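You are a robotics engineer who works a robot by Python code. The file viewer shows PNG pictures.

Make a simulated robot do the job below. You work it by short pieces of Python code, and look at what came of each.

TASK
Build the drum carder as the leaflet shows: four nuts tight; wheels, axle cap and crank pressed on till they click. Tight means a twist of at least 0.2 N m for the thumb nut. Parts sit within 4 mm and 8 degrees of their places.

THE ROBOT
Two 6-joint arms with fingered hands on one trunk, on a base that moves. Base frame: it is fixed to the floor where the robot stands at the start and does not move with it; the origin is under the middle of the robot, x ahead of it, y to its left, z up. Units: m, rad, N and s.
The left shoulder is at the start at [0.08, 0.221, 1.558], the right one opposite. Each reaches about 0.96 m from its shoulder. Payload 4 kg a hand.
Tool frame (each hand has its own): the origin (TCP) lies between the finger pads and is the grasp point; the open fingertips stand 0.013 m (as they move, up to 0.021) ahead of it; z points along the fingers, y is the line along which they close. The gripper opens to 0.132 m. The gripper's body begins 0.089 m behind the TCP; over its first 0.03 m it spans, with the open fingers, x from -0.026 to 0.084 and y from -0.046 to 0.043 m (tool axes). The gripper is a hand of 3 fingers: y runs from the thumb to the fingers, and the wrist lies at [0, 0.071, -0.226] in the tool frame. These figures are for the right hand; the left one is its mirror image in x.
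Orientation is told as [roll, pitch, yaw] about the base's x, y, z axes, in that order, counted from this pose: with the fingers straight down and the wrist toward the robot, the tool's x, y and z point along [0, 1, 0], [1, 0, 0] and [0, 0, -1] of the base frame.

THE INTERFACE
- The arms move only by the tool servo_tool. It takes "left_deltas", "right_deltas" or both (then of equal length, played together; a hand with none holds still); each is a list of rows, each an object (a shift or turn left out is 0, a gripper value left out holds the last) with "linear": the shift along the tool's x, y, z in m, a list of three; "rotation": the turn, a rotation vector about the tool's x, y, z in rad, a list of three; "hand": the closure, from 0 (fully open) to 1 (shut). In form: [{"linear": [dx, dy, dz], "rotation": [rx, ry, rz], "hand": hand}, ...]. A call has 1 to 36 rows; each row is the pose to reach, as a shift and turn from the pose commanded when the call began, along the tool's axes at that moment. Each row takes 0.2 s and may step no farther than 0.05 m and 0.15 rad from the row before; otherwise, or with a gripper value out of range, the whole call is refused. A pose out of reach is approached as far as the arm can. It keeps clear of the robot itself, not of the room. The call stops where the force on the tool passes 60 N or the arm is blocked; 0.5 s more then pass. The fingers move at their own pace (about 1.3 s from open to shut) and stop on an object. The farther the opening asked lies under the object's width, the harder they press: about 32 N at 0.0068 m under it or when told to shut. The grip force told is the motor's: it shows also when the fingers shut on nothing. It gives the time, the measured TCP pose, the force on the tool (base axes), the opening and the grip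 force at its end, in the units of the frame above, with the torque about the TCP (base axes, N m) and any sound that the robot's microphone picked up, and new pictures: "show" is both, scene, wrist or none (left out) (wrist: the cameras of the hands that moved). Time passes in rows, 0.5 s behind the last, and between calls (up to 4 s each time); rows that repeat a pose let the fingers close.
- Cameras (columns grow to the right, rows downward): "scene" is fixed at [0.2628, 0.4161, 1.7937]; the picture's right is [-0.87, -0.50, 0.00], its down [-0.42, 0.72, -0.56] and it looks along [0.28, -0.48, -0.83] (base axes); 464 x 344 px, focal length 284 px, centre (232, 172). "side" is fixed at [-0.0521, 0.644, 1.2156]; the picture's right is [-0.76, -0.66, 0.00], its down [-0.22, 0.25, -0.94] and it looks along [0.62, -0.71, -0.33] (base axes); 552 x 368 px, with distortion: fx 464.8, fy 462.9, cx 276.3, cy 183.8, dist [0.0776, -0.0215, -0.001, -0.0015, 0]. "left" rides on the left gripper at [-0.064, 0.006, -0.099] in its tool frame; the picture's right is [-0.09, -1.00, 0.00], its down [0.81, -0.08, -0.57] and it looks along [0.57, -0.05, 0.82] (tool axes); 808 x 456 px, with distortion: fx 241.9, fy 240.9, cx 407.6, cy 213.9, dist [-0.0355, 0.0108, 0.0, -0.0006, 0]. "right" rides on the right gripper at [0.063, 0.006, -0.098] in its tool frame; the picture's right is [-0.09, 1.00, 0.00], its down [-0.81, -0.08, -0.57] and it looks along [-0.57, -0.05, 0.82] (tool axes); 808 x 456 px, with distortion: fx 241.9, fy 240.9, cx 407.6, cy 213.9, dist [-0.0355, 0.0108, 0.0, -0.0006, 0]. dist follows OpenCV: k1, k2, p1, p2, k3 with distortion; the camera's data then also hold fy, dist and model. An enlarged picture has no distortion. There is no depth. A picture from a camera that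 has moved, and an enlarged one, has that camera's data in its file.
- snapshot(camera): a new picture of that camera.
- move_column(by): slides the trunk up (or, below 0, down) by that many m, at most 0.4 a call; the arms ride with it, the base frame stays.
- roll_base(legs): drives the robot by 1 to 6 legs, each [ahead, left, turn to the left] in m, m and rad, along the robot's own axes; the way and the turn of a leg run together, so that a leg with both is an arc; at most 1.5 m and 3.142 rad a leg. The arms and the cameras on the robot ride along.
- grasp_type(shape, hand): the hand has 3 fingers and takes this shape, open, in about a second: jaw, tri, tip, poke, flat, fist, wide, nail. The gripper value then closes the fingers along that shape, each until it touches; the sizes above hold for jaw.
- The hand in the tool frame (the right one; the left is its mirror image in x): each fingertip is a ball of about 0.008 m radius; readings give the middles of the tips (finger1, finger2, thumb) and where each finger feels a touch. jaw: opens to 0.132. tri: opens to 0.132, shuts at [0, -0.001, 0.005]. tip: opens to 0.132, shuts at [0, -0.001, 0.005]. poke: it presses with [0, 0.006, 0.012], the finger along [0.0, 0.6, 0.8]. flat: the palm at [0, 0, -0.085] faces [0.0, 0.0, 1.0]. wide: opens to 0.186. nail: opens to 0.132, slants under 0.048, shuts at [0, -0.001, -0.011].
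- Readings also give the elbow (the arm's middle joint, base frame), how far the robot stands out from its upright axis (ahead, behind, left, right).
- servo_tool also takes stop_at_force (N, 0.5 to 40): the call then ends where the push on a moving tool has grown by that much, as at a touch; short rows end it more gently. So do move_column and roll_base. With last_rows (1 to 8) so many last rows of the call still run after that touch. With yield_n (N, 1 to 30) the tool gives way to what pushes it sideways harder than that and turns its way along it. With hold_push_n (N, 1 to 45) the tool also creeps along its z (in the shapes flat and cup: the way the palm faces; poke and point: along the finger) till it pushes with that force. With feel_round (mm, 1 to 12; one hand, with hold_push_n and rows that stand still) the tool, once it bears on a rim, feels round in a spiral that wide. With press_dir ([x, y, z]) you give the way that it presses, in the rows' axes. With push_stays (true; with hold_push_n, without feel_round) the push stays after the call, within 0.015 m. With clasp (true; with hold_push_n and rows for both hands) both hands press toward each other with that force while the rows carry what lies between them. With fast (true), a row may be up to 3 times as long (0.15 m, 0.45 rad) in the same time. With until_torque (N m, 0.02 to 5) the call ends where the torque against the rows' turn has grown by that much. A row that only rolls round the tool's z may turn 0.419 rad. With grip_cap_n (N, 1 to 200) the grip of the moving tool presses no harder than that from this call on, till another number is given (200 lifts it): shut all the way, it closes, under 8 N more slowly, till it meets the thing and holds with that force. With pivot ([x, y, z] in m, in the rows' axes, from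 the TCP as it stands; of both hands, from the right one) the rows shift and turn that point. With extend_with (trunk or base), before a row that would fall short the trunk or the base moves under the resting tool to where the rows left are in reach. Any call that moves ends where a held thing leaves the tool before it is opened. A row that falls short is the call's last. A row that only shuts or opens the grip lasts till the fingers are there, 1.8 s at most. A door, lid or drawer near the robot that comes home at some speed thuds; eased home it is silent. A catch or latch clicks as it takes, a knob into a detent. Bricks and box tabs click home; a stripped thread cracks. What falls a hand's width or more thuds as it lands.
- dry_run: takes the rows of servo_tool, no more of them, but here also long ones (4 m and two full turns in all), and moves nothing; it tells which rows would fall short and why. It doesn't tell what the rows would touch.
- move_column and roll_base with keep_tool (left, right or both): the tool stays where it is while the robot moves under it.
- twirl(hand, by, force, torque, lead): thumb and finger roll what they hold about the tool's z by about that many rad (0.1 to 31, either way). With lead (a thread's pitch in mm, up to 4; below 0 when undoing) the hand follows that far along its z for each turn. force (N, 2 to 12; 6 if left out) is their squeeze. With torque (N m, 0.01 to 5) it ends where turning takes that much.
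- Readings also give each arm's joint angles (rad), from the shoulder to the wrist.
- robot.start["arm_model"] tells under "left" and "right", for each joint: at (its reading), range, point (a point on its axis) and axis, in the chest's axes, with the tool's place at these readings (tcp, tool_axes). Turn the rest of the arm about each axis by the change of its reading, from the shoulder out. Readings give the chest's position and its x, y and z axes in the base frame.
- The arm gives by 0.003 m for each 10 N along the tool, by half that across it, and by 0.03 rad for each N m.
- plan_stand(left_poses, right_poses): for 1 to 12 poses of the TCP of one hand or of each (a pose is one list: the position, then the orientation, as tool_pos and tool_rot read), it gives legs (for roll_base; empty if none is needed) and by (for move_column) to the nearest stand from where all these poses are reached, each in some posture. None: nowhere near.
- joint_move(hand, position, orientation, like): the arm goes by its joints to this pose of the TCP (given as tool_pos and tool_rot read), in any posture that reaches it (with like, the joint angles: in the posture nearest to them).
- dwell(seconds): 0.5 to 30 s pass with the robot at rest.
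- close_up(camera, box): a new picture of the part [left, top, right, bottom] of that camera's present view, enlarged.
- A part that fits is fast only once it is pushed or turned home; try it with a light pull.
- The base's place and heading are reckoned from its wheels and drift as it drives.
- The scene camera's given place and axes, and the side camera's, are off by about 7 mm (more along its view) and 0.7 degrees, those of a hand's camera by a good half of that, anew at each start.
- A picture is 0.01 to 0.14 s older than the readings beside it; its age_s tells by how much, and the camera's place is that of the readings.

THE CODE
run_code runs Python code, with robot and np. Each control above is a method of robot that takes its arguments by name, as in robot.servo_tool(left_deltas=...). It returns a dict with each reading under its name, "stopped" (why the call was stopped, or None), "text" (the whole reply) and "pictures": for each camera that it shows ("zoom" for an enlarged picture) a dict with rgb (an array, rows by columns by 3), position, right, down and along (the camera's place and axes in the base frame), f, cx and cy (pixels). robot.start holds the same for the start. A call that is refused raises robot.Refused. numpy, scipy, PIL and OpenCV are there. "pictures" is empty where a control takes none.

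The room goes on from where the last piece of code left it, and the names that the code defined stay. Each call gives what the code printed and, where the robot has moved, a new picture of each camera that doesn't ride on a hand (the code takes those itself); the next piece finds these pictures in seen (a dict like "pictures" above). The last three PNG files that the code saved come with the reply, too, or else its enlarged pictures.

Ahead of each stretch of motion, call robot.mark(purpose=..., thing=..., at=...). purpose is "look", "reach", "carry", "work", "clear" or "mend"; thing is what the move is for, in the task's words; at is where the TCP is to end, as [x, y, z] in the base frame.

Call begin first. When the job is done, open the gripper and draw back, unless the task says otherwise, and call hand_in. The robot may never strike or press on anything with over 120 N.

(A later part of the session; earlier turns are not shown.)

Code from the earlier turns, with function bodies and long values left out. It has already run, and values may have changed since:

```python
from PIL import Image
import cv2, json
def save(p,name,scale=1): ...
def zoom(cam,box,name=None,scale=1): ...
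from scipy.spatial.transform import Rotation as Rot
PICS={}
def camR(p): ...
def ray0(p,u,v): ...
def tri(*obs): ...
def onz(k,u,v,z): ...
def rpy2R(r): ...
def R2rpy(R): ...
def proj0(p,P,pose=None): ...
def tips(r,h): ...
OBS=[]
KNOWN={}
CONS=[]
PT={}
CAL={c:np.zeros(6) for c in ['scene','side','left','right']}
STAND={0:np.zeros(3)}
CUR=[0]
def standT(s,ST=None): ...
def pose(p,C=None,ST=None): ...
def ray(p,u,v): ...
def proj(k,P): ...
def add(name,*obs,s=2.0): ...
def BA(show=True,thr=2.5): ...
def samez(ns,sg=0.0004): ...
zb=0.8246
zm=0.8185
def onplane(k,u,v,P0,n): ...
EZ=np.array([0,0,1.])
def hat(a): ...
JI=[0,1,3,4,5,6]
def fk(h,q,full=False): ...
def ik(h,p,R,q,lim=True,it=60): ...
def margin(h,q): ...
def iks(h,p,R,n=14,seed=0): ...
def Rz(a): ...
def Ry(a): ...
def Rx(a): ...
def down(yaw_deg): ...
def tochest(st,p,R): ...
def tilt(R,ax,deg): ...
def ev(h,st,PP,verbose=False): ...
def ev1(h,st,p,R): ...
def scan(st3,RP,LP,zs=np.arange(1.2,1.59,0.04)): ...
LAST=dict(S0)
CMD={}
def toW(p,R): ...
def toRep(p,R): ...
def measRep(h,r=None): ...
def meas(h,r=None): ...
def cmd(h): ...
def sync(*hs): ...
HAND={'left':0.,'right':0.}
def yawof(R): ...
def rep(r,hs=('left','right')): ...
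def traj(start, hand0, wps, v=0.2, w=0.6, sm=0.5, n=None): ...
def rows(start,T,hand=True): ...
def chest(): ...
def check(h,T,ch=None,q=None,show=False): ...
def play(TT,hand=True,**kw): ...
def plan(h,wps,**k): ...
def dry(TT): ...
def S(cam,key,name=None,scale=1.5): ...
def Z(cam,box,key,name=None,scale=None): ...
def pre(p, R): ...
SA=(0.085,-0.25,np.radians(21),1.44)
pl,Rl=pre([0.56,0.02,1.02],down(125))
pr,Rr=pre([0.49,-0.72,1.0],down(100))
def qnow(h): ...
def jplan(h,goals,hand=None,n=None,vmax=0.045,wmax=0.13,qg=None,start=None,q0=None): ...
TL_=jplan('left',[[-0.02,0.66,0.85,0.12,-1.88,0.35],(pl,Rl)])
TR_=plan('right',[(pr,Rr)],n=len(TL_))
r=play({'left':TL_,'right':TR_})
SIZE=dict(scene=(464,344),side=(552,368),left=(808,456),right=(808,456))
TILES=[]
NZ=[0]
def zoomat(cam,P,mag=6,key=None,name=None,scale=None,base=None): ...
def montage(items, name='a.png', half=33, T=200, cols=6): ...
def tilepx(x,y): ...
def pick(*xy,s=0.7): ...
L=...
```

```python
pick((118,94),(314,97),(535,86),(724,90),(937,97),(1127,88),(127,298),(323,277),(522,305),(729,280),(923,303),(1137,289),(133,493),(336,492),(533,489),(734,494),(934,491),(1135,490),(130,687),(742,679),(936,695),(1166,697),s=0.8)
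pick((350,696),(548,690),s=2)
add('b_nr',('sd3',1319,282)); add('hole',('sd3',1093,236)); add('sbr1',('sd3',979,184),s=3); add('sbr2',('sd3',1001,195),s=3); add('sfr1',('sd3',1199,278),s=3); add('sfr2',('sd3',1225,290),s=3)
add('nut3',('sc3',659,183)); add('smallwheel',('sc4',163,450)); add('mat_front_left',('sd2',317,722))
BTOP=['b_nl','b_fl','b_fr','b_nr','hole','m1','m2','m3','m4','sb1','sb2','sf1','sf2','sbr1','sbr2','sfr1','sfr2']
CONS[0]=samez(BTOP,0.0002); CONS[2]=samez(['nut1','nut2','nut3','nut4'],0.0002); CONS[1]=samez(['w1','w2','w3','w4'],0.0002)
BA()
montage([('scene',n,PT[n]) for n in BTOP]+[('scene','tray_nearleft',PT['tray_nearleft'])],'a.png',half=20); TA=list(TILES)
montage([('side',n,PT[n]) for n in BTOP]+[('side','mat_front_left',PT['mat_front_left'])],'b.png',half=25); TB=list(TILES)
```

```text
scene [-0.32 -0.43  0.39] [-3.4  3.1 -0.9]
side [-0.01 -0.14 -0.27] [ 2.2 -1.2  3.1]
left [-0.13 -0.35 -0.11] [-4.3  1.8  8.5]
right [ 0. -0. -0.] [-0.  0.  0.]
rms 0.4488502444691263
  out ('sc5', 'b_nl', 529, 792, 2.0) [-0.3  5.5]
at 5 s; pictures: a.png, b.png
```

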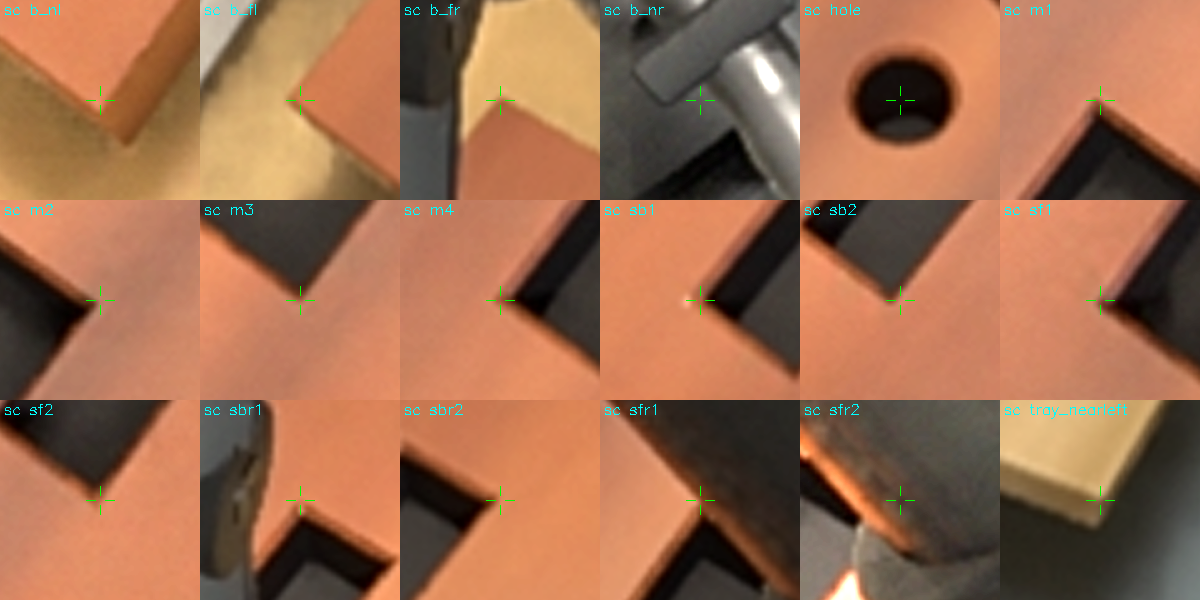

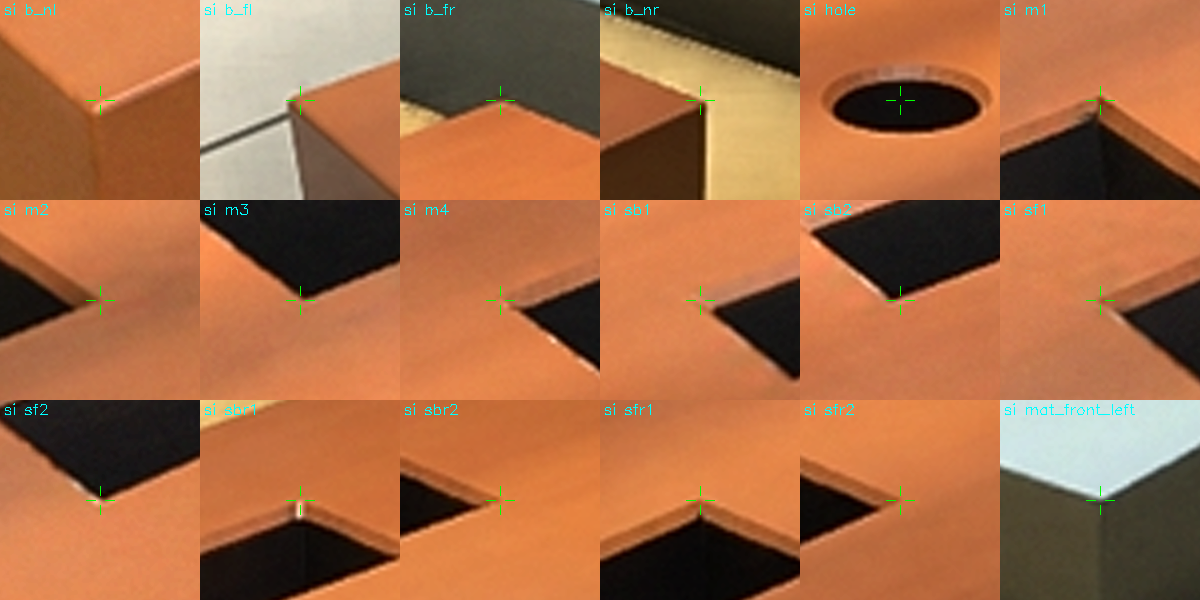

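```python
OBS[:]=[o for o in OBS if not(o[0]=='sc5' and o[1]=='b_nl')]
TILES[:]=TA; pick((100,108),(288,99),(500,96),(903,99),(1098,97),(100,307),(300,302),(498,299),(687,300),(893,305),(1096,301),(99,499),(300,504),(498,499),(699,503),(1100,497),s=0.6)
TILES[:]=TB; pick((95,108),(291,99),(501,98),(704,102),(907,99),(1099,97),(101,301),(302,303),(499,300),(689,302),(895,303),(1097,301),(99,504),(298,502),(506,502),(700,498),(903,502),(1099,500),s=0.8)
BA()
th=SA[2]+0.002; D=Rz(0.002)[:2,:2]@np.array([SA[0]-0.0041,SA[1]+0.0038]); al=Rz(-th/2)[:2,:2]@D/(np.sin(th/2)/(th/2)); print(al,th)
robot.mark(purpose='reach',thing='feed tray',at=[0.531,-0.475,0.861])
r=robot.roll_base(legs=[[float(al[0]),float(al[1]),float(th)]]); rep(r); print(r['robot x, y, heading'],r['stands out'])
STAND[1]=np.zeros(3); CUR[0]=1; sync()
if not r['stopped']:
    r=robot.move_column(by=-0.12); rep(r); sync()
S('left','l4','a.png')
```

```text
scene [-0.36 -0.37  0.33] [-4.4  2.4 -1.1]
side [-0.02 -0.17 -0.28] [ 2.9 -1.4  2.1]
left [-0.23 -0.4  -0.16] [-4.1  1.6  8.1]
right [0. 0. 0.] [-0.  0. -0.]
rms 0.4814969122876672
[ 0.0351 -0.2582] 0.3685191429188092
t 7.2 stopped: None | chest z 1.5577
  left [0.5563 0.0244 1.1406] rpy [ -0.06   0.23 124.96] F [-0.2, 0.3, -0.1] T [-0.02, -0.03, 0.01] w 0.1318 gf 0.0 q [-0.16  0.28  1.87  0.65 -1.78  2.24]
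  right [ 0.4823 -0.7162  1.1225] rpy [ 0.06  0.   99.81] F [-0.8, -0.6, 1.0] T [-0.02, 0.03, 0.0] w 0.1319 gf 0.1 q [ 1.12 -0.04  2.22 -0.4  -1.59 -2.63]
[0.0761, -0.249, 0.362] [0.629, 0.29, 0.305, 0.668]
t 9.3 stopped: None | chest z 1.4386
  left [0.5576 0.0203 1.0211] rpy [ -0.17  -0.06 124.85] F [-0.3, 0.0, 0.5] T [0.03, -0.02, -0.03] w 0.1318 gf 0.0 q [-0.16  0.28  1.87  0.65 -1.78  2.24]
  right [ 0.4836 -0.7189  1.0007] rpy [ 0.06 -0.11 99.81] F [0.1, 0.0, -0.5] T [0.0, 0.01, 0.04] w 0.1319 gf 0.0 q [ 1.12 -0.04  2.22 -0.4  -1.59 -2.63]
at 9 s; pictures: scene, side, a.png
```

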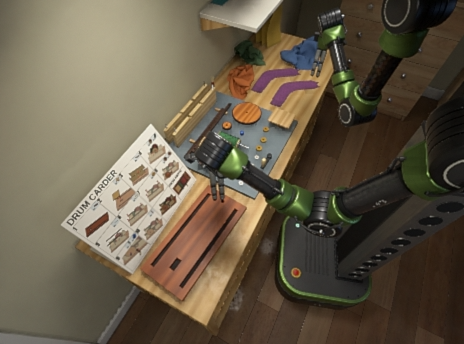

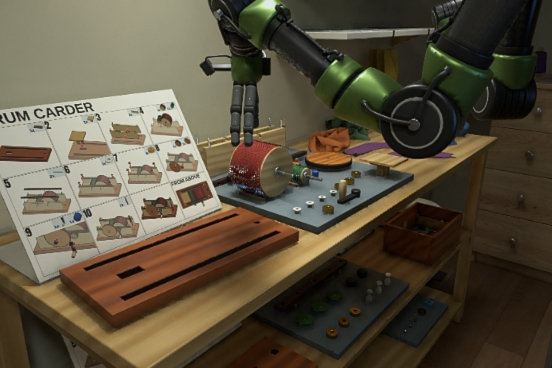

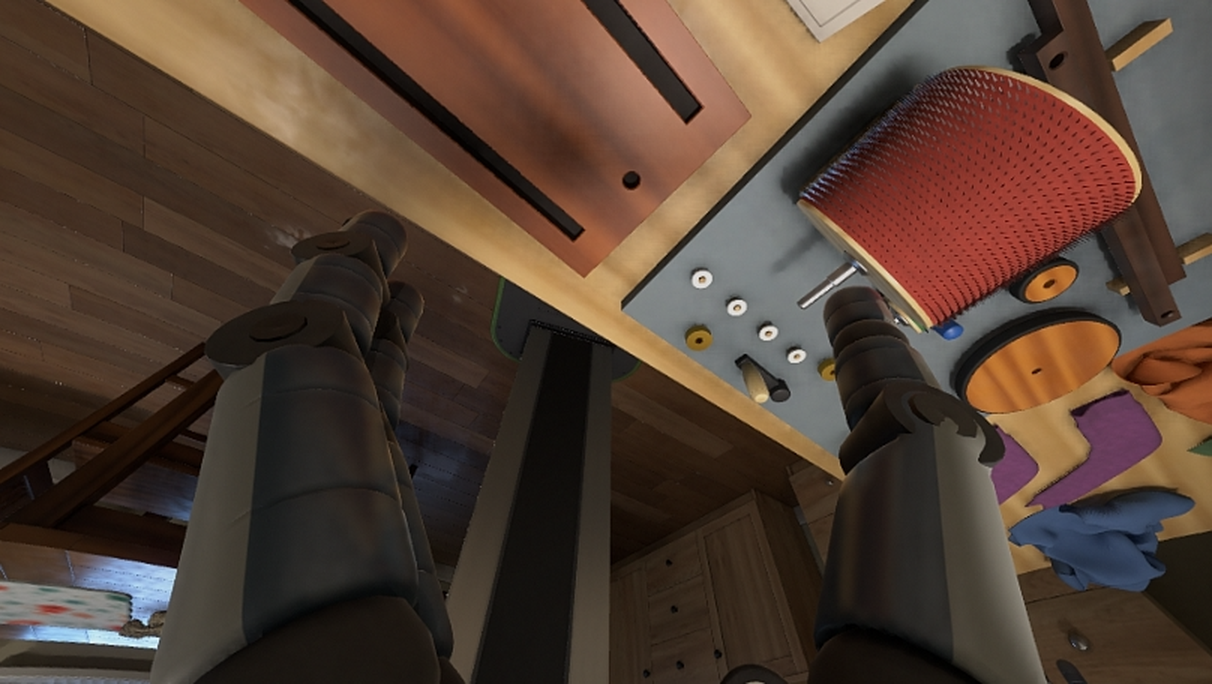

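```python
PT['railhole1']=np.array([.7829,-.1444,.8415])
L=['b_nr','b_fr','hole','sbr1','sbr2','sfr1','sfr2','w1','w2','w3','w4','nut4','bigwheel','smallwheel','mat_front_left','railhole','railhole1','bigaxle']
montage([('left',n,PT[n]) for n in L],'a.png',half=50); TA=list(TILES)
S('right','r1','b.png')
print(LAST['robot x, y, heading'],LAST['chest position'],LAST['chest axes'])
```

```text
[0.0762, -0.2492, 0.362] [0.0806, -0.2477, 1.4386] [[0.9353, 0.3538, -0.0016], [-0.3538, 0.9353, 0.0008], [0.0018, -0.0001, 1.0]]
at 9 s; pictures: a.png, b.png
```

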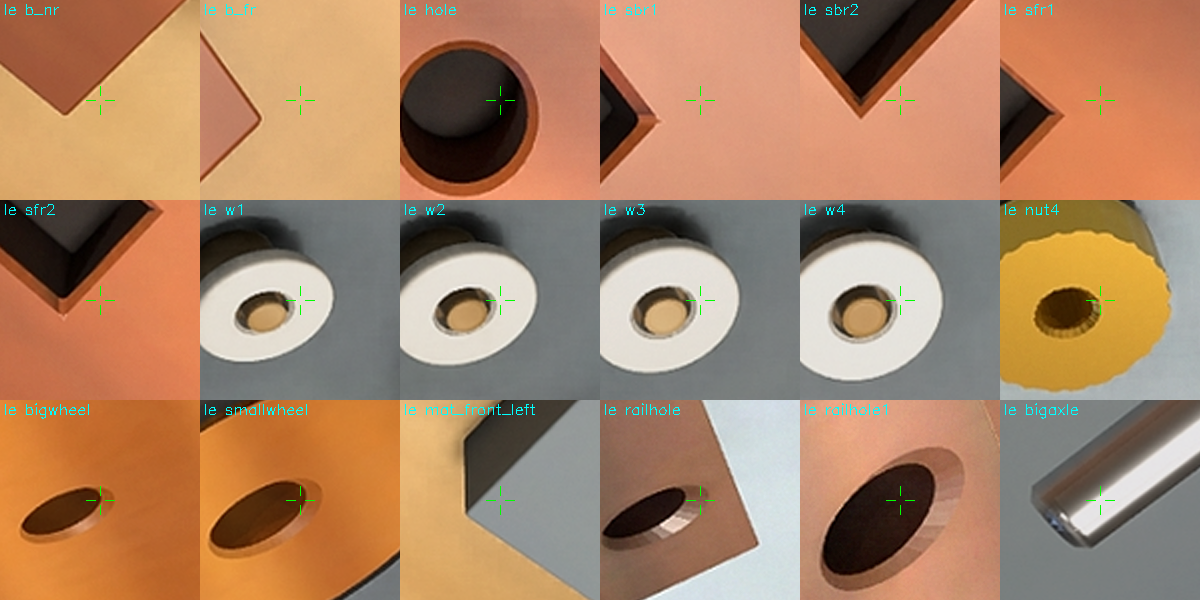

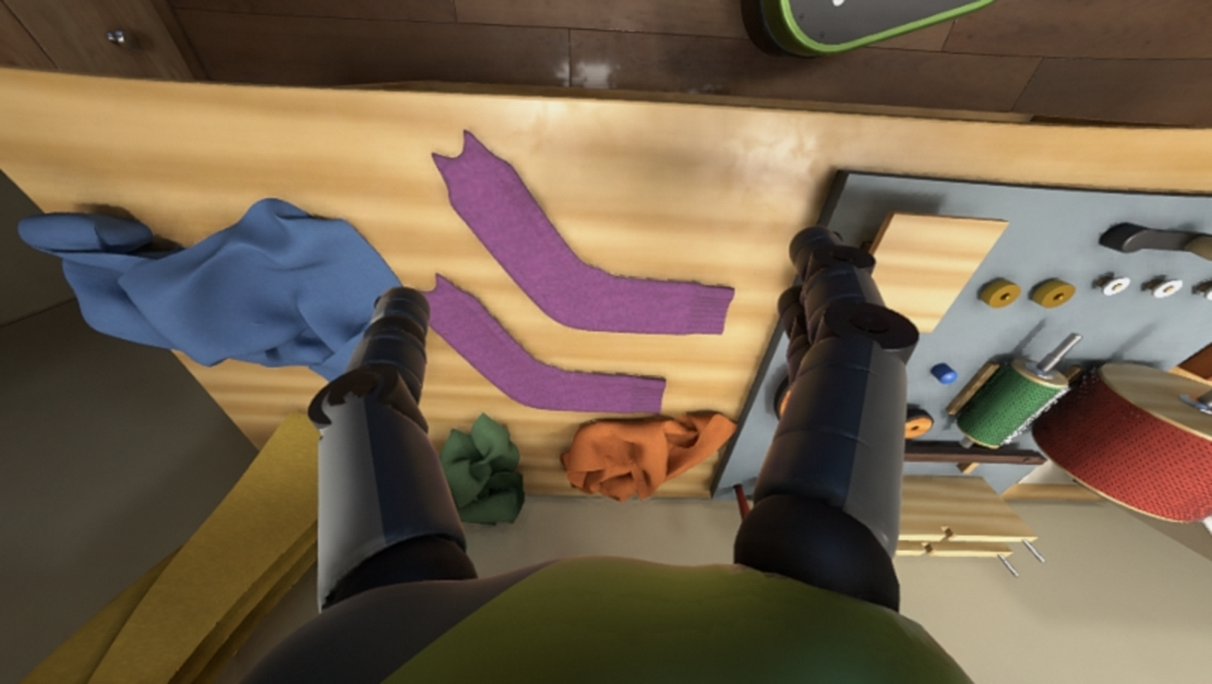

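```python
pick((65,115),(261,118),(465,118),(661,122),(861,120),(1066,114),(62,319),(266,314),(466,314),(663,314),(864,314),(1067,312),(67,515),(266,517),(466,512),(655,517),(893,518),s=0.8)
add('railhole1',('sc6',384,457))
BA()
L=['mat_front_right','tray_nearright','tray_nearleft','tray_farleft','nut2','nut3','w1','w2','smallwheel','smallaxle','studA1b','studB1b']
montage([('right',n,PT[n]) for n in L],'a.png',half=50)
```

```text
scene [-0.34 -0.36  0.38] [-4.7  2.9  0.7]
side [ 0.   -0.13 -0.25] [ 1.9 -1.1  3.9]
left [-0.11 -0.39 -0.08] [-4.3  1.9  8.8]
right [-0. -0.  0.] [ 0. -0. -0.]
stand 1 [ 0.0038 -0.0024  0.0013]
rms 0.5388564695578358
at 9 s; pictures: a.png
```

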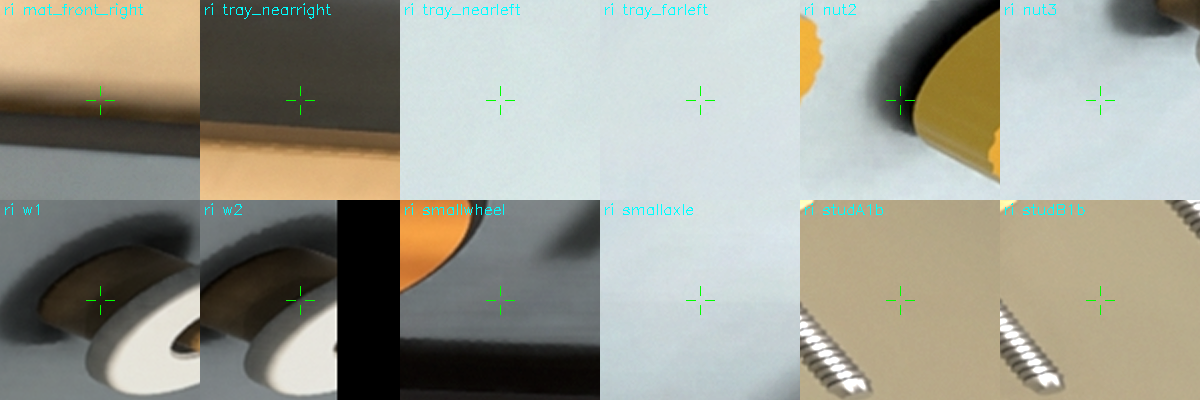

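```python
def overlay(k,pts,name='a.png',lines=()):
    p=PICS[k] if isinstance(k,str) else k; s=p['scale']; im=np.asarray(p['rgb']).astype(np.uint8); im=cv2.resize(im,None,fx=s,fy=s,interpolation=cv2.INTER_CUBIC); o,R=pose(p)
    if not isinstance(pts,dict): pts={n:PT[n] for n in pts}
    for n,P in pts.items():
        if (P-o)@R[:,2]<0.01: continue
        u,v=proj(p,P)
        if abs(u)>5000 or abs(v)>5000: continue
        cv2.drawMarker(im,(int(round(u)),int(round(v))),(0,255,0),cv2.MARKER_CROSS,9,1); cv2.putText(im,str(n),(int(u)+5,int(v)-5),0,0.4,(0,255,255),1)
    for L_ in lines:
        q=np.array([proj(p,P) for P in L_ if (P-o)@R[:,2]>0.01])
        if len(q)>1: cv2.polylines(im,[np.round(np.clip(q,-1e4,1e4)*8).astype(np.int32)],False,(0,255,0),1,cv2.LINE_AA,3)
    Image.fromarray(im).save(name)
overlay('r1',L+['nut1','cap','crankhub','bigaxle'],'a.png')
print({a:v for a,v in PICS['r1'].items() if a!='rgb'})
p=Z('right',[540,90,808,300],'r2'); overlay('r2',L+['nut1','cap','crankhub','bigaxle'],'b.png')
```

```text
{'position': array([ 0.4217, -0.7242,  1.0987]), 'right': array([-0.0782,  0.9969, -0.0004]), 'down': array([0.8169, 0.0644, 0.5732]), 'along': array([ 0.5715,  0.0446, -0.8194]), 'f': 241.9, 'cx': 407.6, 'cy': 213.9, 'fy': 240.9, 'dist': array([-0.0355,  0.0108,  0.    , -0.0006,  0.    ]), 'model': 'radial', 'age_s': 0.098, 'scale': 1.5, 'cam': 'right', 'stand': 1, 'tool': {'left': (array([0.5576, 0.0203, 1.0211]), array([[-0.8207, -0.5714,  0.0019],
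       [-0.5714,  0.8207,  0.0025],
       [-0.003 ,  0.001 , -1.    ]])), 'right': (array([ 0.4836, -0.7189,  1.0007]), array([[-0.9854, -0.1704, -0.0013],
       [-0.1704,  0.9854,  0.0018],
       [ 0.001 ,  0.002 , -1.    ]]))}}
at 9 s; pictures: a.png, b.png
```

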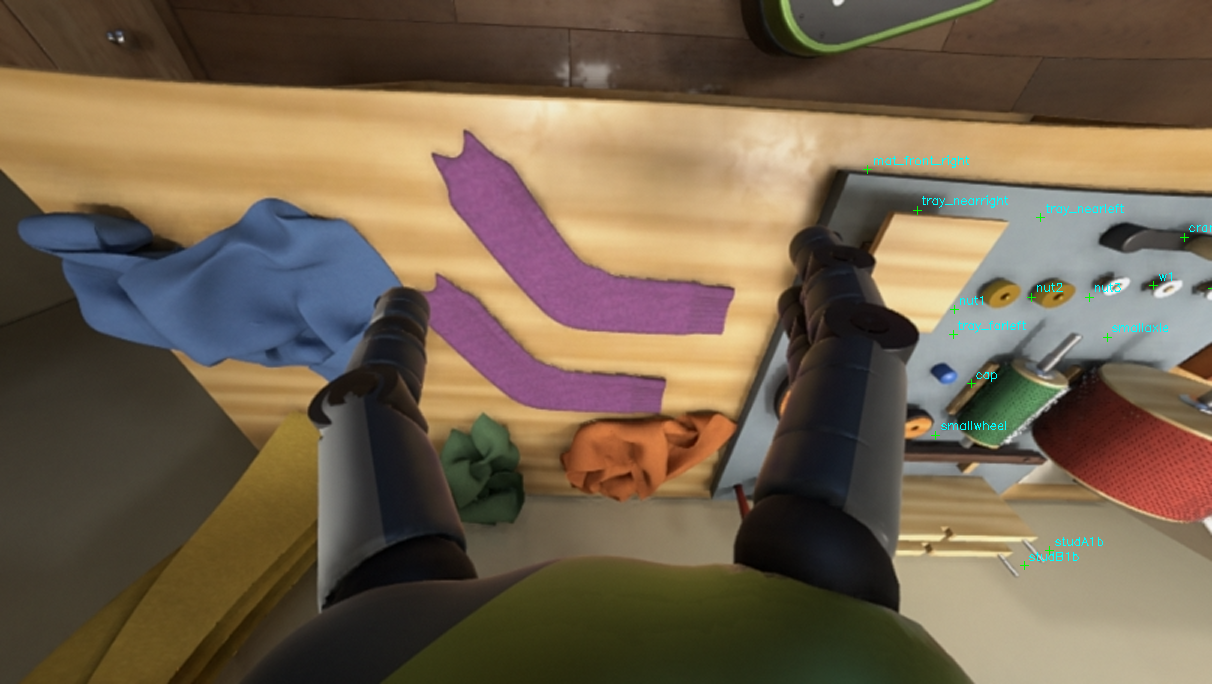

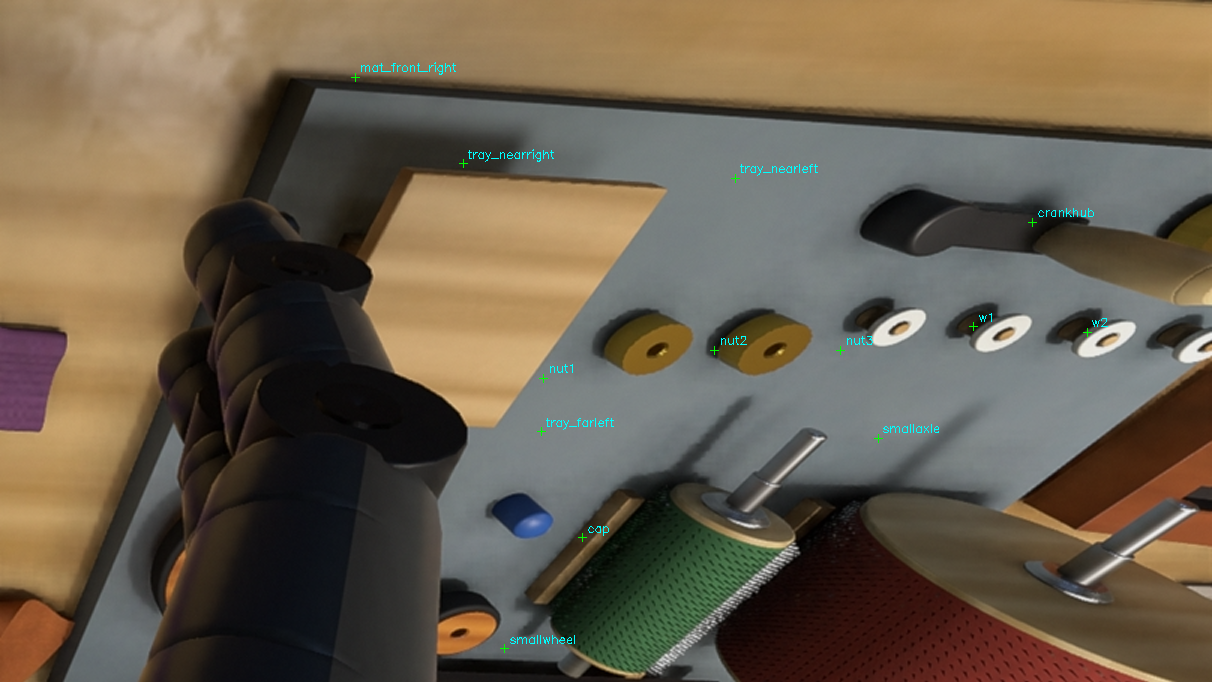

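```python
for n,u,v in [('mat_front_right',316,89),('tray_nearright',412,176),('tray_nearleft',667,188),('tray_farleft',494,427),('nut2',658,350),('nut3',773,351),('w1',900,328),('w2',1005,334),('w3',1108,340),('smallwheel',458,633)]: add(n,('r2',u,v),s=1.5)
add('studA1b',('r1',1027,543),s=2); add('studB1b',('r1',1003,556),s=2)
BA()
L=['mat_front_right','tray_nearright','tray_nearleft','tray_farleft','nut2','nut3','w1','w2','smallwheel','smallaxle','studA1b','studB1b']
montage([('right',n,PT[n]) for n in L],'a.png',half=50)
for h,nm in (('left','b.png'),('right','c.png')):
    p=S(h,'_t'); Rs,ts=standT(1); o,R=pose(p); lines=[]
    for T in tips(LAST,h):
        T=Rs@T+ts; d=(T-o)/np.linalg.norm(T-o); a=np.cross(d,[0,0,1]); a/=np.linalg.norm(a); b=np.cross(d,a)
        lines.append([T+0.008*(a*np.cos(t)+b*np.sin(t)) for t in np.linspace(0,6.29,30)])
    overlay(p,{},nm,lines)
```

```text
scene [-0.33 -0.34  0.4 ] [-5.1  3.2  1.2]
side [ 0.01 -0.12 -0.23] [ 1.6 -0.8  4.2]
left [-0.11 -0.41 -0.07] [-4.3  1.8  9. ]
right [-0.05  0.59 -0.11] [  1.5   1.3 -12.8]
stand 1 [ 0.0037 -0.0024  0.0013]
rms 0.5455841286830158
at 9 s; pictures: a.png, b.png, c.png
```

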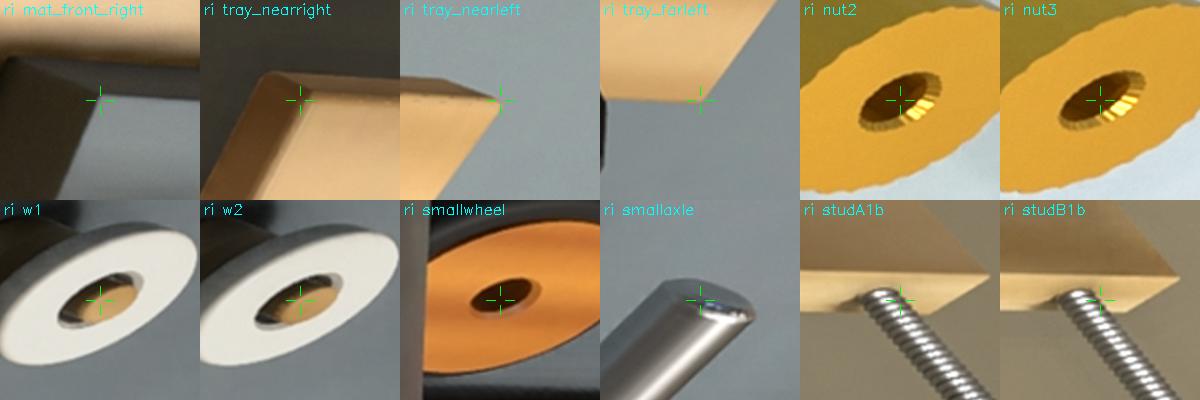

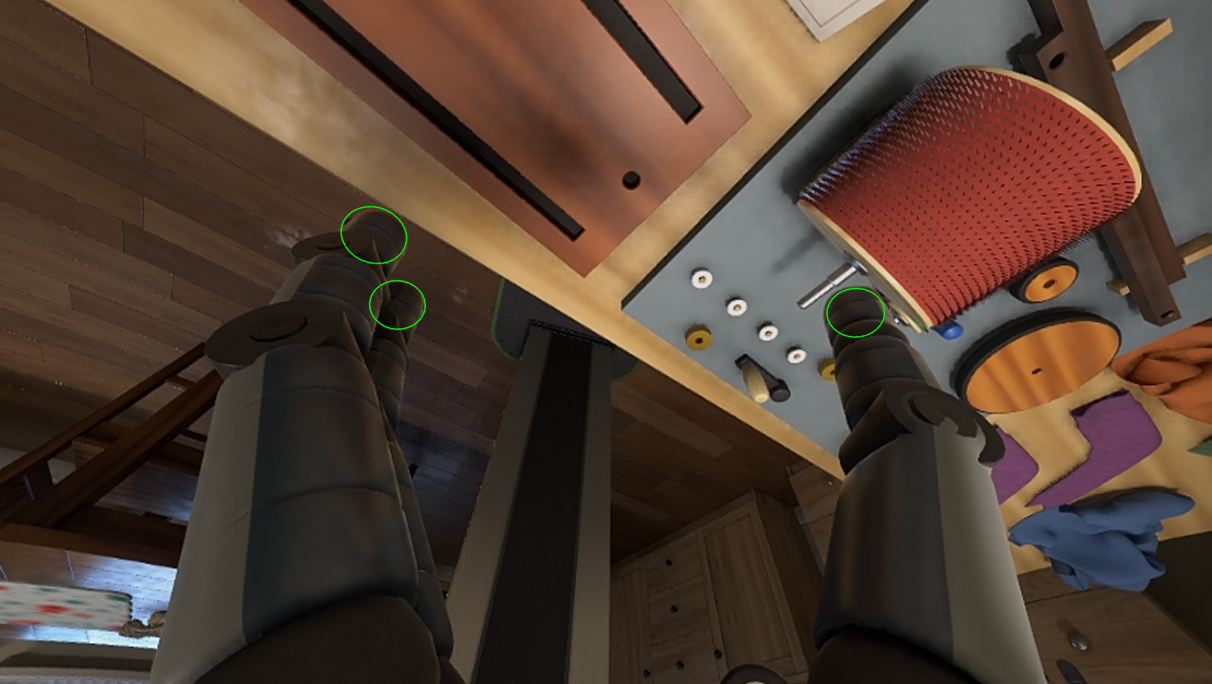

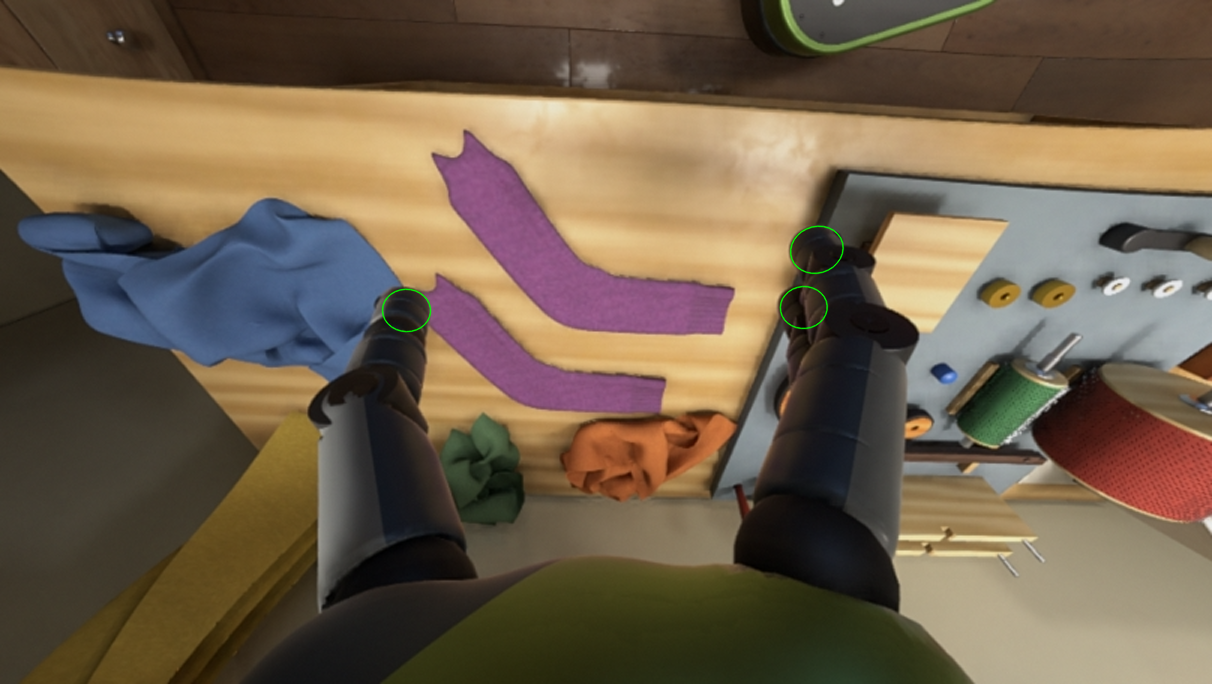

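```python
TILES[:]=[t for t in TILES]; pick((100,95),(307,93),(499,100),(702,102),(900,101),(1102,100),(100,300),(300,300),(506,297),(882,303),(1080,303),s=0.9)
OBS[:]=[o for o in OBS if o[0] not in('r1','r2')]
BA()
a,b,c=PT['tray_nearleft'],PT['tray_farleft'],PT['tray_nearright']; print(a,b,c)
trayC=(b+c)/2; ty=np.degrees(np.arctan2(*(b-a)[[1,0]])); print(trayC,ty,np.degrees(np.arctan2(*(a-c)[[1,0]]))-90,np.linalg.norm(b-a),np.linalg.norm(a-c))
BY=(PT['sf1']+PT['sf2']+PT['sb1']+PT['sb2']-PT['sfr1']-PT['sfr2']-PT['sbr1']-PT['sbr2']); BY[2]=0; BY/=np.linalg.norm(BY); BX=np.cross(BY,EZ); byaw=np.degrees(np.arctan2(BX[1],BX[0]))
BO=sum(PT[n] for n in ['sf1','sf2','sb1','sb2','sfr1','sfr2','sbr1','sbr2'])/8; print(BO,byaw)
def inB(P): d=np.asarray(P)-BO; return np.array([d@BX,d@BY,d[2]])
def fromB(x,y,z): return BO+x*BX+y*BY+z*EZ
for n in BTOP: print(n,(inB(PT[n])*1000).round(1))
g=trayC+[0,0,0.002]
T=plan('left',[([0.54,-0.30,0.99],down(100),0.17),(g+[0,0,0.06],down(90+ty)),(g,None,None,0.08)])
check('left',T); dry({'left':T})
```

```text
scene [-0.34 -0.45  0.44] [-2.8  3.   0.8]
side [ 0.01 -0.14 -0.23] [ 2.  -1.   3.9]
left [-0.13 -0.42 -0.08] [-4.2  1.8  8.9]
right [-0.13  0.47 -0.25] [  2.7   1.8 -13.3]
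stand 1 [ 0.0037 -0.0023  0.0012]
rms 0.5518221309911987
[ 0.4814 -0.4309  0.864 ] [ 0.5804 -0.4286  0.8646] [ 0.4836 -0.5179  0.8642]
[ 0.532  -0.4733  0.8644] 1.279693462849255 1.4408191859832016 0.09900983819505366 0.08704090716993
[0.567  0.1674 0.8246] -3.3713746340613904
b_nl [-89.5 194.5  -0.1]
b_fl [ 89.6 194.7  -0.1]
b_fr [  89.9 -194.5    0.1]
b_nr [ -89.7 -194.3    0. ]
hole [   0.1 -164.7    0. ]
m1 [11.1 96.9  0.1]
m2 [-11.2  96.9   0. ]
m3 [-11.  139.4  -0. ]
m4 [ 11.  139.2   0. ]
sb1 [ 69.9 166.1  -0.1]
sb2 [ 53.8 166.    0. ]
sf1 [-53.7 166.1  -0. ]
sf2 [-69.9 166.2   0. ]
sbr1 [  70.3 -166.2   -0. ]
sbr2 [  53.9 -166.2   -0. ]
sfr1 [ -53.9 -166.     0. ]
sfr2 [ -70.4 -165.9    0.1]
 check left 19 rows; margin(row,joint) (np.float64(0.243), 1, 4) max dq 0.14 ik err 0.0 q end [-1.07  0.66  0.8   0.59 -1.04  2.11]
 dry: every row is in reach
left fingertips at the last pose, as now bent (base frame): [[0.539, -0.397, 0.862], [0.515, -0.397, 0.862], [0.531, -0.546, 0.863]]
at 9 s; pictures: scene, side
```

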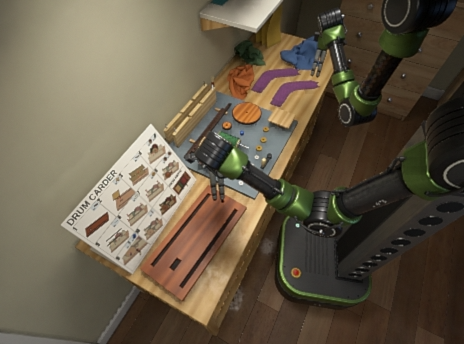

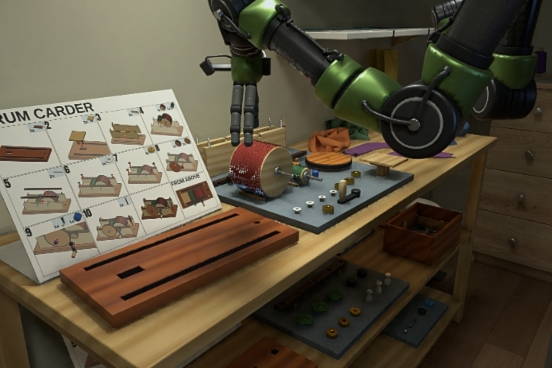

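```python
robot.mark(purpose='reach',thing='feed tray',at=[float(x) for x in g])
r=play({'left':T}); print(LAST['left_fingertips']); print('err',meas('left')[0]-g)
S('left','l5','a.png'); zoomat('side',g-[0,0,0.01],5,'sdT','b.png')
```

```text
t 13.5 stopped: None | chest z 1.437
  left [ 0.5329 -0.4741  0.8679] rpy [ 0.17  0.17 91.52] F [0.2, -0.9, -0.2] T [-0.01, 0.01, 0.01] w 0.1098 gf 0.1 q [-1.07  0.64  0.84  0.59 -1.05  2.12]
  > left joints allow a turn about the tool's z of: [0.524, -0.524]
[[-0.0121, 0.0622, 0.0043], [0.0117, 0.0618, 0.0052], [0.0002, -0.0644, 0.004]]
err [ 0.001  -0.0008  0.0015]
at 14 s; pictures: scene, side, a.png, b.png
```

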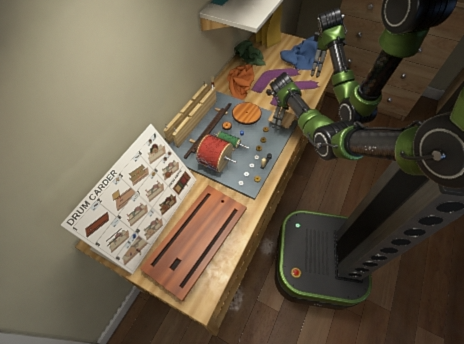

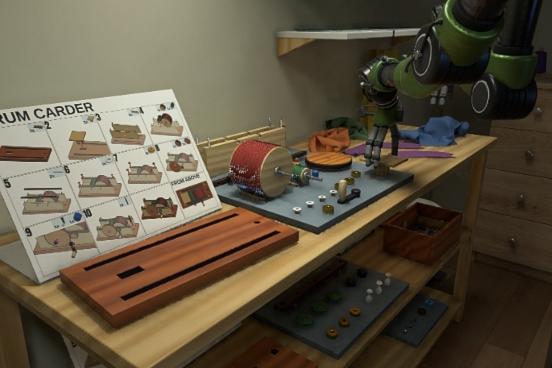

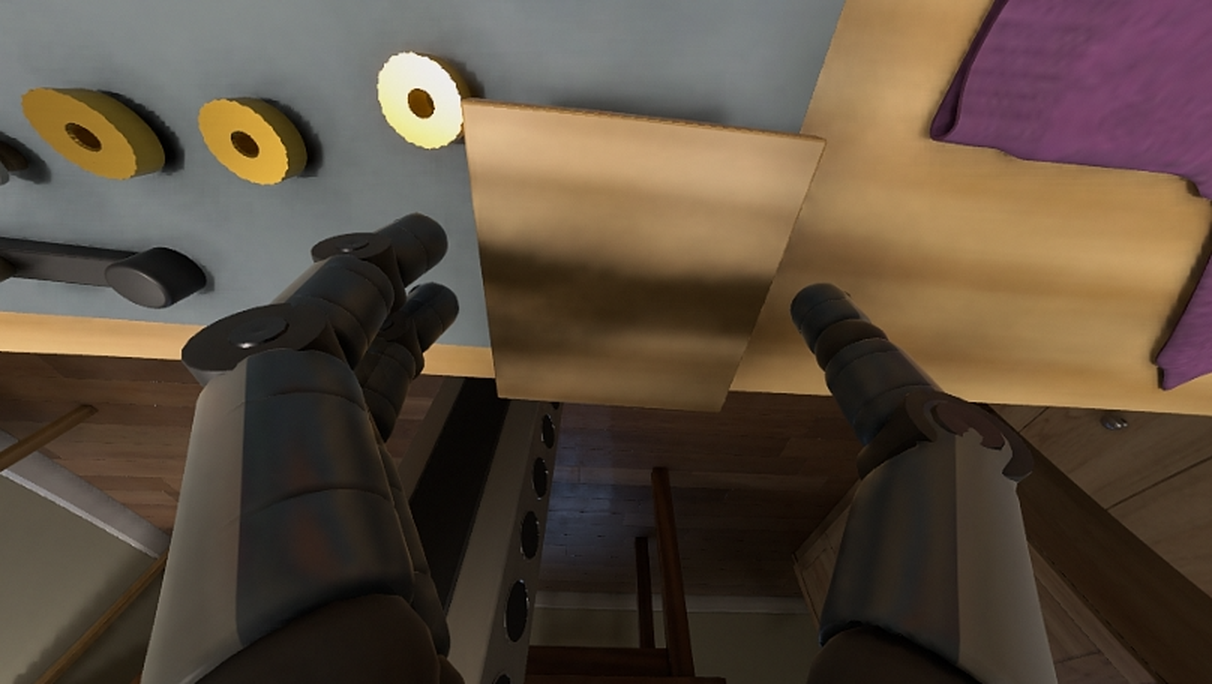

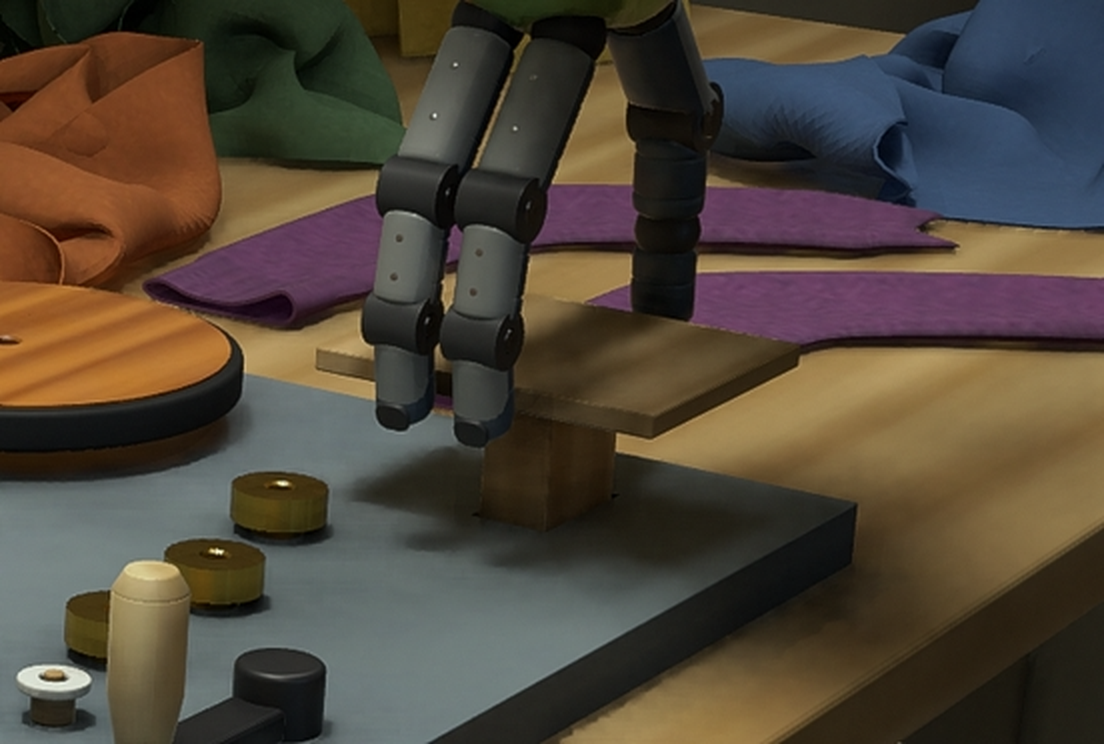

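```python
PT['tray_farright']=PT['tray_farleft']+PT['tray_nearright']-PT['tray_nearleft']
montage([('left',n,PT[n]) for n in ['tray_nearright','tray_nearleft','tray_farleft','tray_farright','nut1','nut2']],'a.png',half=60)
def corr(h,p,R=None):
    # commanded pose that should bring the measured pose to (p,R)
    pm,Rm=meas(h); pc,Rc=cmd(h)
    return np.asarray(p,float)+(pc-pm),(Rc if R is None else R@Rm.T@Rc)
```

```text
at 14 s; pictures: a.png
```

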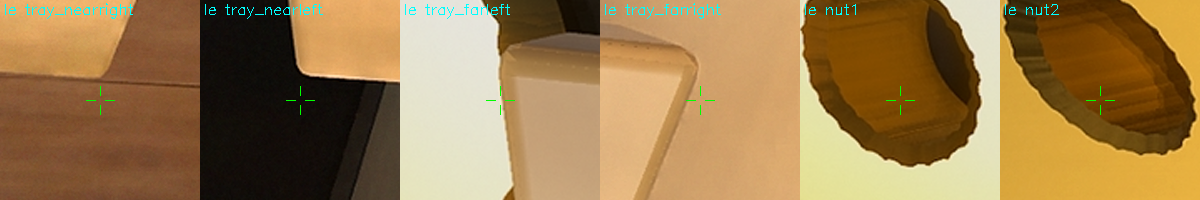

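```python
VIEW={}
def vkey(p): return (p['cam'],p.get('stand',0))+tuple(np.round(p['position'],4))+tuple(np.round(p['right'],4)) if p['cam'] in('left','right') else (p['cam'],)
def pose(p,C=None,ST=None,V=None):
    c=(C or CAL)[p['cam']]+(V or VIEW).get(vkey(p),0); R=camR(p); o=np.array(p['position'])+R@c[3:]; R=R@Rot.from_rotvec(c[:3]).as_matrix()
    if p['cam'] in('left','right'):
        Rs,ts=standT(p.get('stand',0),ST); o=Rs@o+ts; R=Rs@R
    return o,R
LIN=[]  # (list of (name,vec), value, sigma)
ZG=[BTOP,['w1','w2','w3','w4'],['nut1','nut2','nut3','nut4'],['studA2b','studA1b','studB1b','studB2b'],['tray_nearleft','tray_farleft','tray_nearright','tray_farright']]
def BA(show=True,thr=3,it=6):
    cnt={}
    for o in OBS: cnt.setdefault(o[1],set()).add(vkey(PICS[o[0]]))
    names=sorted(n for n in cnt if len(cnt[n])>1 or n in KNOWN)
    for n in names:
        if n not in PT: PT[n]=KNOWN[n][0].copy() if n in KNOWN else tri(*[(o[0],o[2],o[3]) for o in OBS if o[1]==n])[0]
    ob=[o for o in OBS if o[1] in names]; cams=list(CAL); sts=[s for s in STAND if s!=0]
    vs={}; 
    for o in ob: vs.setdefault(vkey(PICS[o[0]]),PICS[o[0]])
    vl=list(vs); hv=[v for v in vl if len(v)>1]
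    for v in hv: VIEW.setdefault(v,np.zeros(6))
    iv=np.array([vl.index(vkey(PICS[o[0]])) for o in ob]); ip=np.array([names.index(o[1]) for o in ob])
    D=np.array([ray0(PICS[o[0]],o[2],o[3]) for o in ob]); D=D[:,:2]/D[:,2:]; W=np.array([PICS[o[0]]['f']*PICS[o[0]]['scale']/o[4] for o in ob])[:,None]
    oS=24; oV=oS+3*len(sts); oP=oV+6*len(hv); N=oP+3*len(names); m=len(ob)
    def res(dc=0,ds=0,dp=0):
        C={c:CAL[c]+dc for c in cams}; ST={s:STAND[s]+(ds if s else 0) for s in STAND}
        ps=[pose(vs[v],C,ST) for v in vl]; O=np.array([a for a,b in ps])[iv]; R=np.array([b for a,b in ps])[iv]
        q=np.einsum('ni,nij->nj',np.array([PT[n] for n in names])[ip]+dp-O,R); return (q[:,:2]/q[:,2:]-D)*W
    for _ in range(it):
        r=res(); J=np.zeros((m,2,N)); e=1e-6; A=np.arange(m)
        ic=np.array([cams.index(vl[i][0]) for i in iv]); ih=np.array([hv.index(vl[i]) if vl[i] in hv else -1 for i in iv]); isx=np.array([sts.index(vl[i][1]) if len(vl[i])>1 and vl[i][1] else -1 for i in iv])
        for k in range(6):
            d=(res(dc=e*np.eye(6)[k])-r)/e; J[A,:,6*ic+k]=d; J[A[ih>=0],:,oV+6*ih[ih>=0]+k]=d[ih>=0]
        for k in range(3):
            d=(res(ds=e*np.eye(3)[k])-r)/e; J[A[isx>=0],:,oS+3*isx[isx>=0]+k]=d[isx>=0]
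            J[A,:,oP+3*ip+k]=(res(dp=e*np.eye(3)[k])-r)/e
        w=(1+(r**2).sum(1)/4)**-0.25; J=(J*w[:,None,None]).reshape(2*m,N); H=J.T@J; g_=J.T@(r*w[:,None]).ravel()
        def prior(i,val,sg): idx=np.arange(i,i+len(val)); H[idx,idx]+=1/sg**2; g_[idx]+=val/sg**2
        for i,c in enumerate(cams): prior(6*i,CAL[c],np.array([.008]*3+[.005,.005,.012]))
        for i,s in enumerate(sts): prior(oS+3*i,STAND[s],np.array([.02]*3))
        for i,v in enumerate(hv): prior(oV+6*i,VIEW[v],np.array([.0015]*3+[.0004]*3))
        for n,(K,sg,st) in KNOWN.items():
            if n in names: Rs,ts=standT(st); prior(oP+3*names.index(n),PT[n]-(Rs@K+ts),np.array([sg]*3))
        for G in ZG:
            G=[n for n in G if n in names]
            if len(G)<2: continue
            idx=np.array([oP+3*names.index(n)+2 for n in G]); M=(np.eye(len(G))-1/len(G))/0.00025; H[np.ix_(idx,idx)]+=M.T@M; g_[idx]+=M.T@M@np.array([PT[n][2] for n in G])
        dx=-np.linalg.solve(H+1e-3*np.eye(N),g_)
        for i,c in enumerate(cams): CAL[c]=CAL[c]+dx[6*i:6*i+6]
        for i,s in enumerate(sts): STAND[s]=STAND[s]+dx[oS+3*i:oS+3*i+3]
        for i,v in enumerate(hv): VIEW[v]=VIEW[v]+dx[oV+6*i:oV+6*i+6]
        for i,n in enumerate(names): PT[n]=PT[n]+dx[oP+3*i:oP+3*i+3]
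    r=res()
    if show:
        for c in cams: print(c,np.degrees(CAL[c][:3]).round(2),(CAL[c][3:]*1000).round(1))
        for t in sts: print('stand',t,STAND[t])
        for v in hv[-3:]: print(' view',v[:5],np.degrees(VIEW[v][:3]).round(2),(VIEW[v][3:]*1000).round(1))
        print('rms',np.sqrt((r**2).mean()).round(2))
        for o,e in zip(ob,r):
            if np.abs(e).max()>thr: print('  out',o,(e*o[4]).round(1))
    frameB()
def frameB():
    global BX,BY,BO,byaw
    BY=(PT['sf1']+PT['sf2']+PT['sb1']+PT['sb2']-PT['sfr1']-PT['sfr2']-PT['sbr1']-PT['sbr2']); BY[2]=0; BY/=np.linalg.norm(BY); BX=np.cross(BY,EZ); byaw=np.degrees(np.arctan2(BX[1],BX[0]))
    BO=sum(PT[n] for n in ['sf1','sf2','sb1','sb2','sfr1','sfr2','sbr1','sbr2'])/8
pick((104,78),(299,76),(505,57),(695,62),(892,65),(1096,57),s=2.5)
BA(); print(BO,byaw)
trayC=(PT['tray_farleft']+PT['tray_nearright'])/2; print(trayC,meas('left')[0])
```

```text
scene [-0.45 -0.49  0.32] [-2.   0.8 -0.7]
side [-0.06 -0.25 -0.29] [ 4.1 -2.   2.3]
left [-0.29 -0.4  -0.26] [-3.6  1.2  8.4]
right [-0.05  0.56 -0.33] [  1.3   3.6 -11.9]
stand 1 [ 0.0031 -0.0022  0.0006]
 view ('left', 1, np.float64(0.607), np.float64(0.0619), np.float64(1.121)) [ 0.03 -0.02 -0.01] [ 0.1 -0.4  0.3]
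 view ('right', 1, np.float64(0.4217), np.float64(-0.7242), np.float64(1.0987)) [-0.    0.02 -0.01] [ 0.  0. -0.]
 view ('left', 1, np.float64(0.5947), np.float64(-0.464), np.float64(0.9658)) [-0.03  0.03 -0.05] [0.1 0.2 0.1]
rms 0.52
[0.5665 0.1675 0.8243] -3.2762952634281883
[ 0.5327 -0.4742  0.864 ] [ 0.5321 -0.4743  0.8679]
at 14 s; pictures: none, as the robot has not moved
```

```python
def grip(h,val,n=1,**kw):
    r=robot.servo_tool(**{h+'_deltas':[dict(hand=float(val))]*n},**kw); HAND[h]=val; rep(r,[h]); print('  tips',LAST[h+'_fingertips']); return r
p,_=corr('left',trayC+[0,0.001,0.0015])
T=[(p,cmd('left')[1],0.24),(p,cmd('left')[1],0.32),(p,cmd('left')[1],0.42),(p,cmd('left')[1],0.45),(p,cmd('left')[1],0.45)]
r=play({'left':T}); print(LAST['left_fingertips'])
pg,Rg=meas('left')
```

```text
t 16.0 stopped: None | chest z 1.4369
  left [ 0.5334 -0.4721  0.8643] rpy [ 0.17  0.34 91.54] F [0.3, -1.8, 0.5] T [-0.15, -0.02, 0.0] w 0.0812 gf 32.3 q [-1.07  0.64  0.84  0.59 -1.04  2.11]
  > left_mean force: [0.03, -1.07, -0.24]
  > left_touch: [[-0.012, 0.0456, 0.0052], [0.0121, 0.0447, 0.0053], [0.0004, -0.0427, 0.004]]
  > right_mean force: [0.12, 0.18, -0.21]
  > left joints allow a turn about the tool's z of: [0.524, -0.524]
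[[-0.0113, 0.0505, 0.0049], [0.0118, 0.0503, 0.0058], [0.0003, -0.0488, 0.0035]]
at 16 s; pictures: scene, side
```

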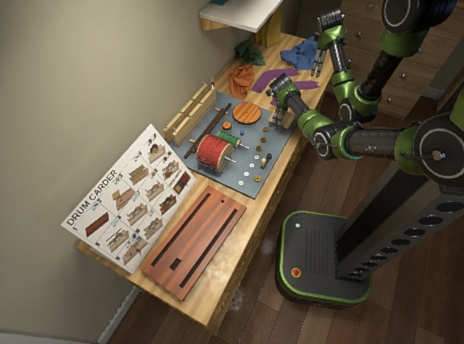

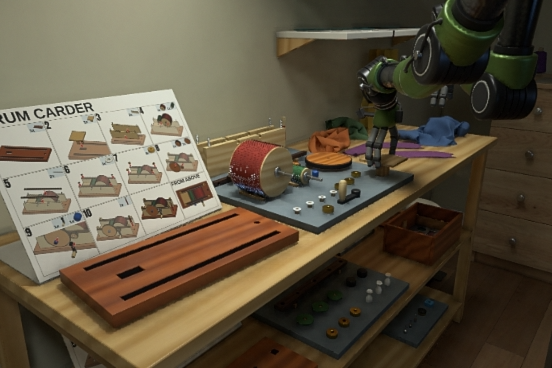

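```python
mort=fromB(0,0.1181,0)
p0,Rc0=cmd('left'); Rp=Rz(np.radians(byaw-1.35))@Rc0
hov=np.array([mort[0]+0.0005,mort[1]-0.001,0.902])
T=plan('left',[(p0+[0,0,0.03],None,None,0.06),(p0+[0,0.0,0.08],None,None,0.15),([0.54,-0.10,0.945],down(104)),([0.56,0.15,0.925],down(97)),(hov,Rp,None,0.15)],v=0.22)
check('left',T); dry({'left':T})
```

```text
check left 26 rows; margin(row,joint) (np.float64(0.018), 21, 4) max dq 0.15 ik err 0.0 q end [ 0.28  0.75  0.74  0.56 -1.94  0.96]
 dry: every row is in reach
left fingertips at the last pose, as now bent (base frame): [[0.586, 0.336, 0.895], [0.562, 0.338, 0.895], [0.568, 0.238, 0.896]]
at 19 s; pictures: scene, side
```

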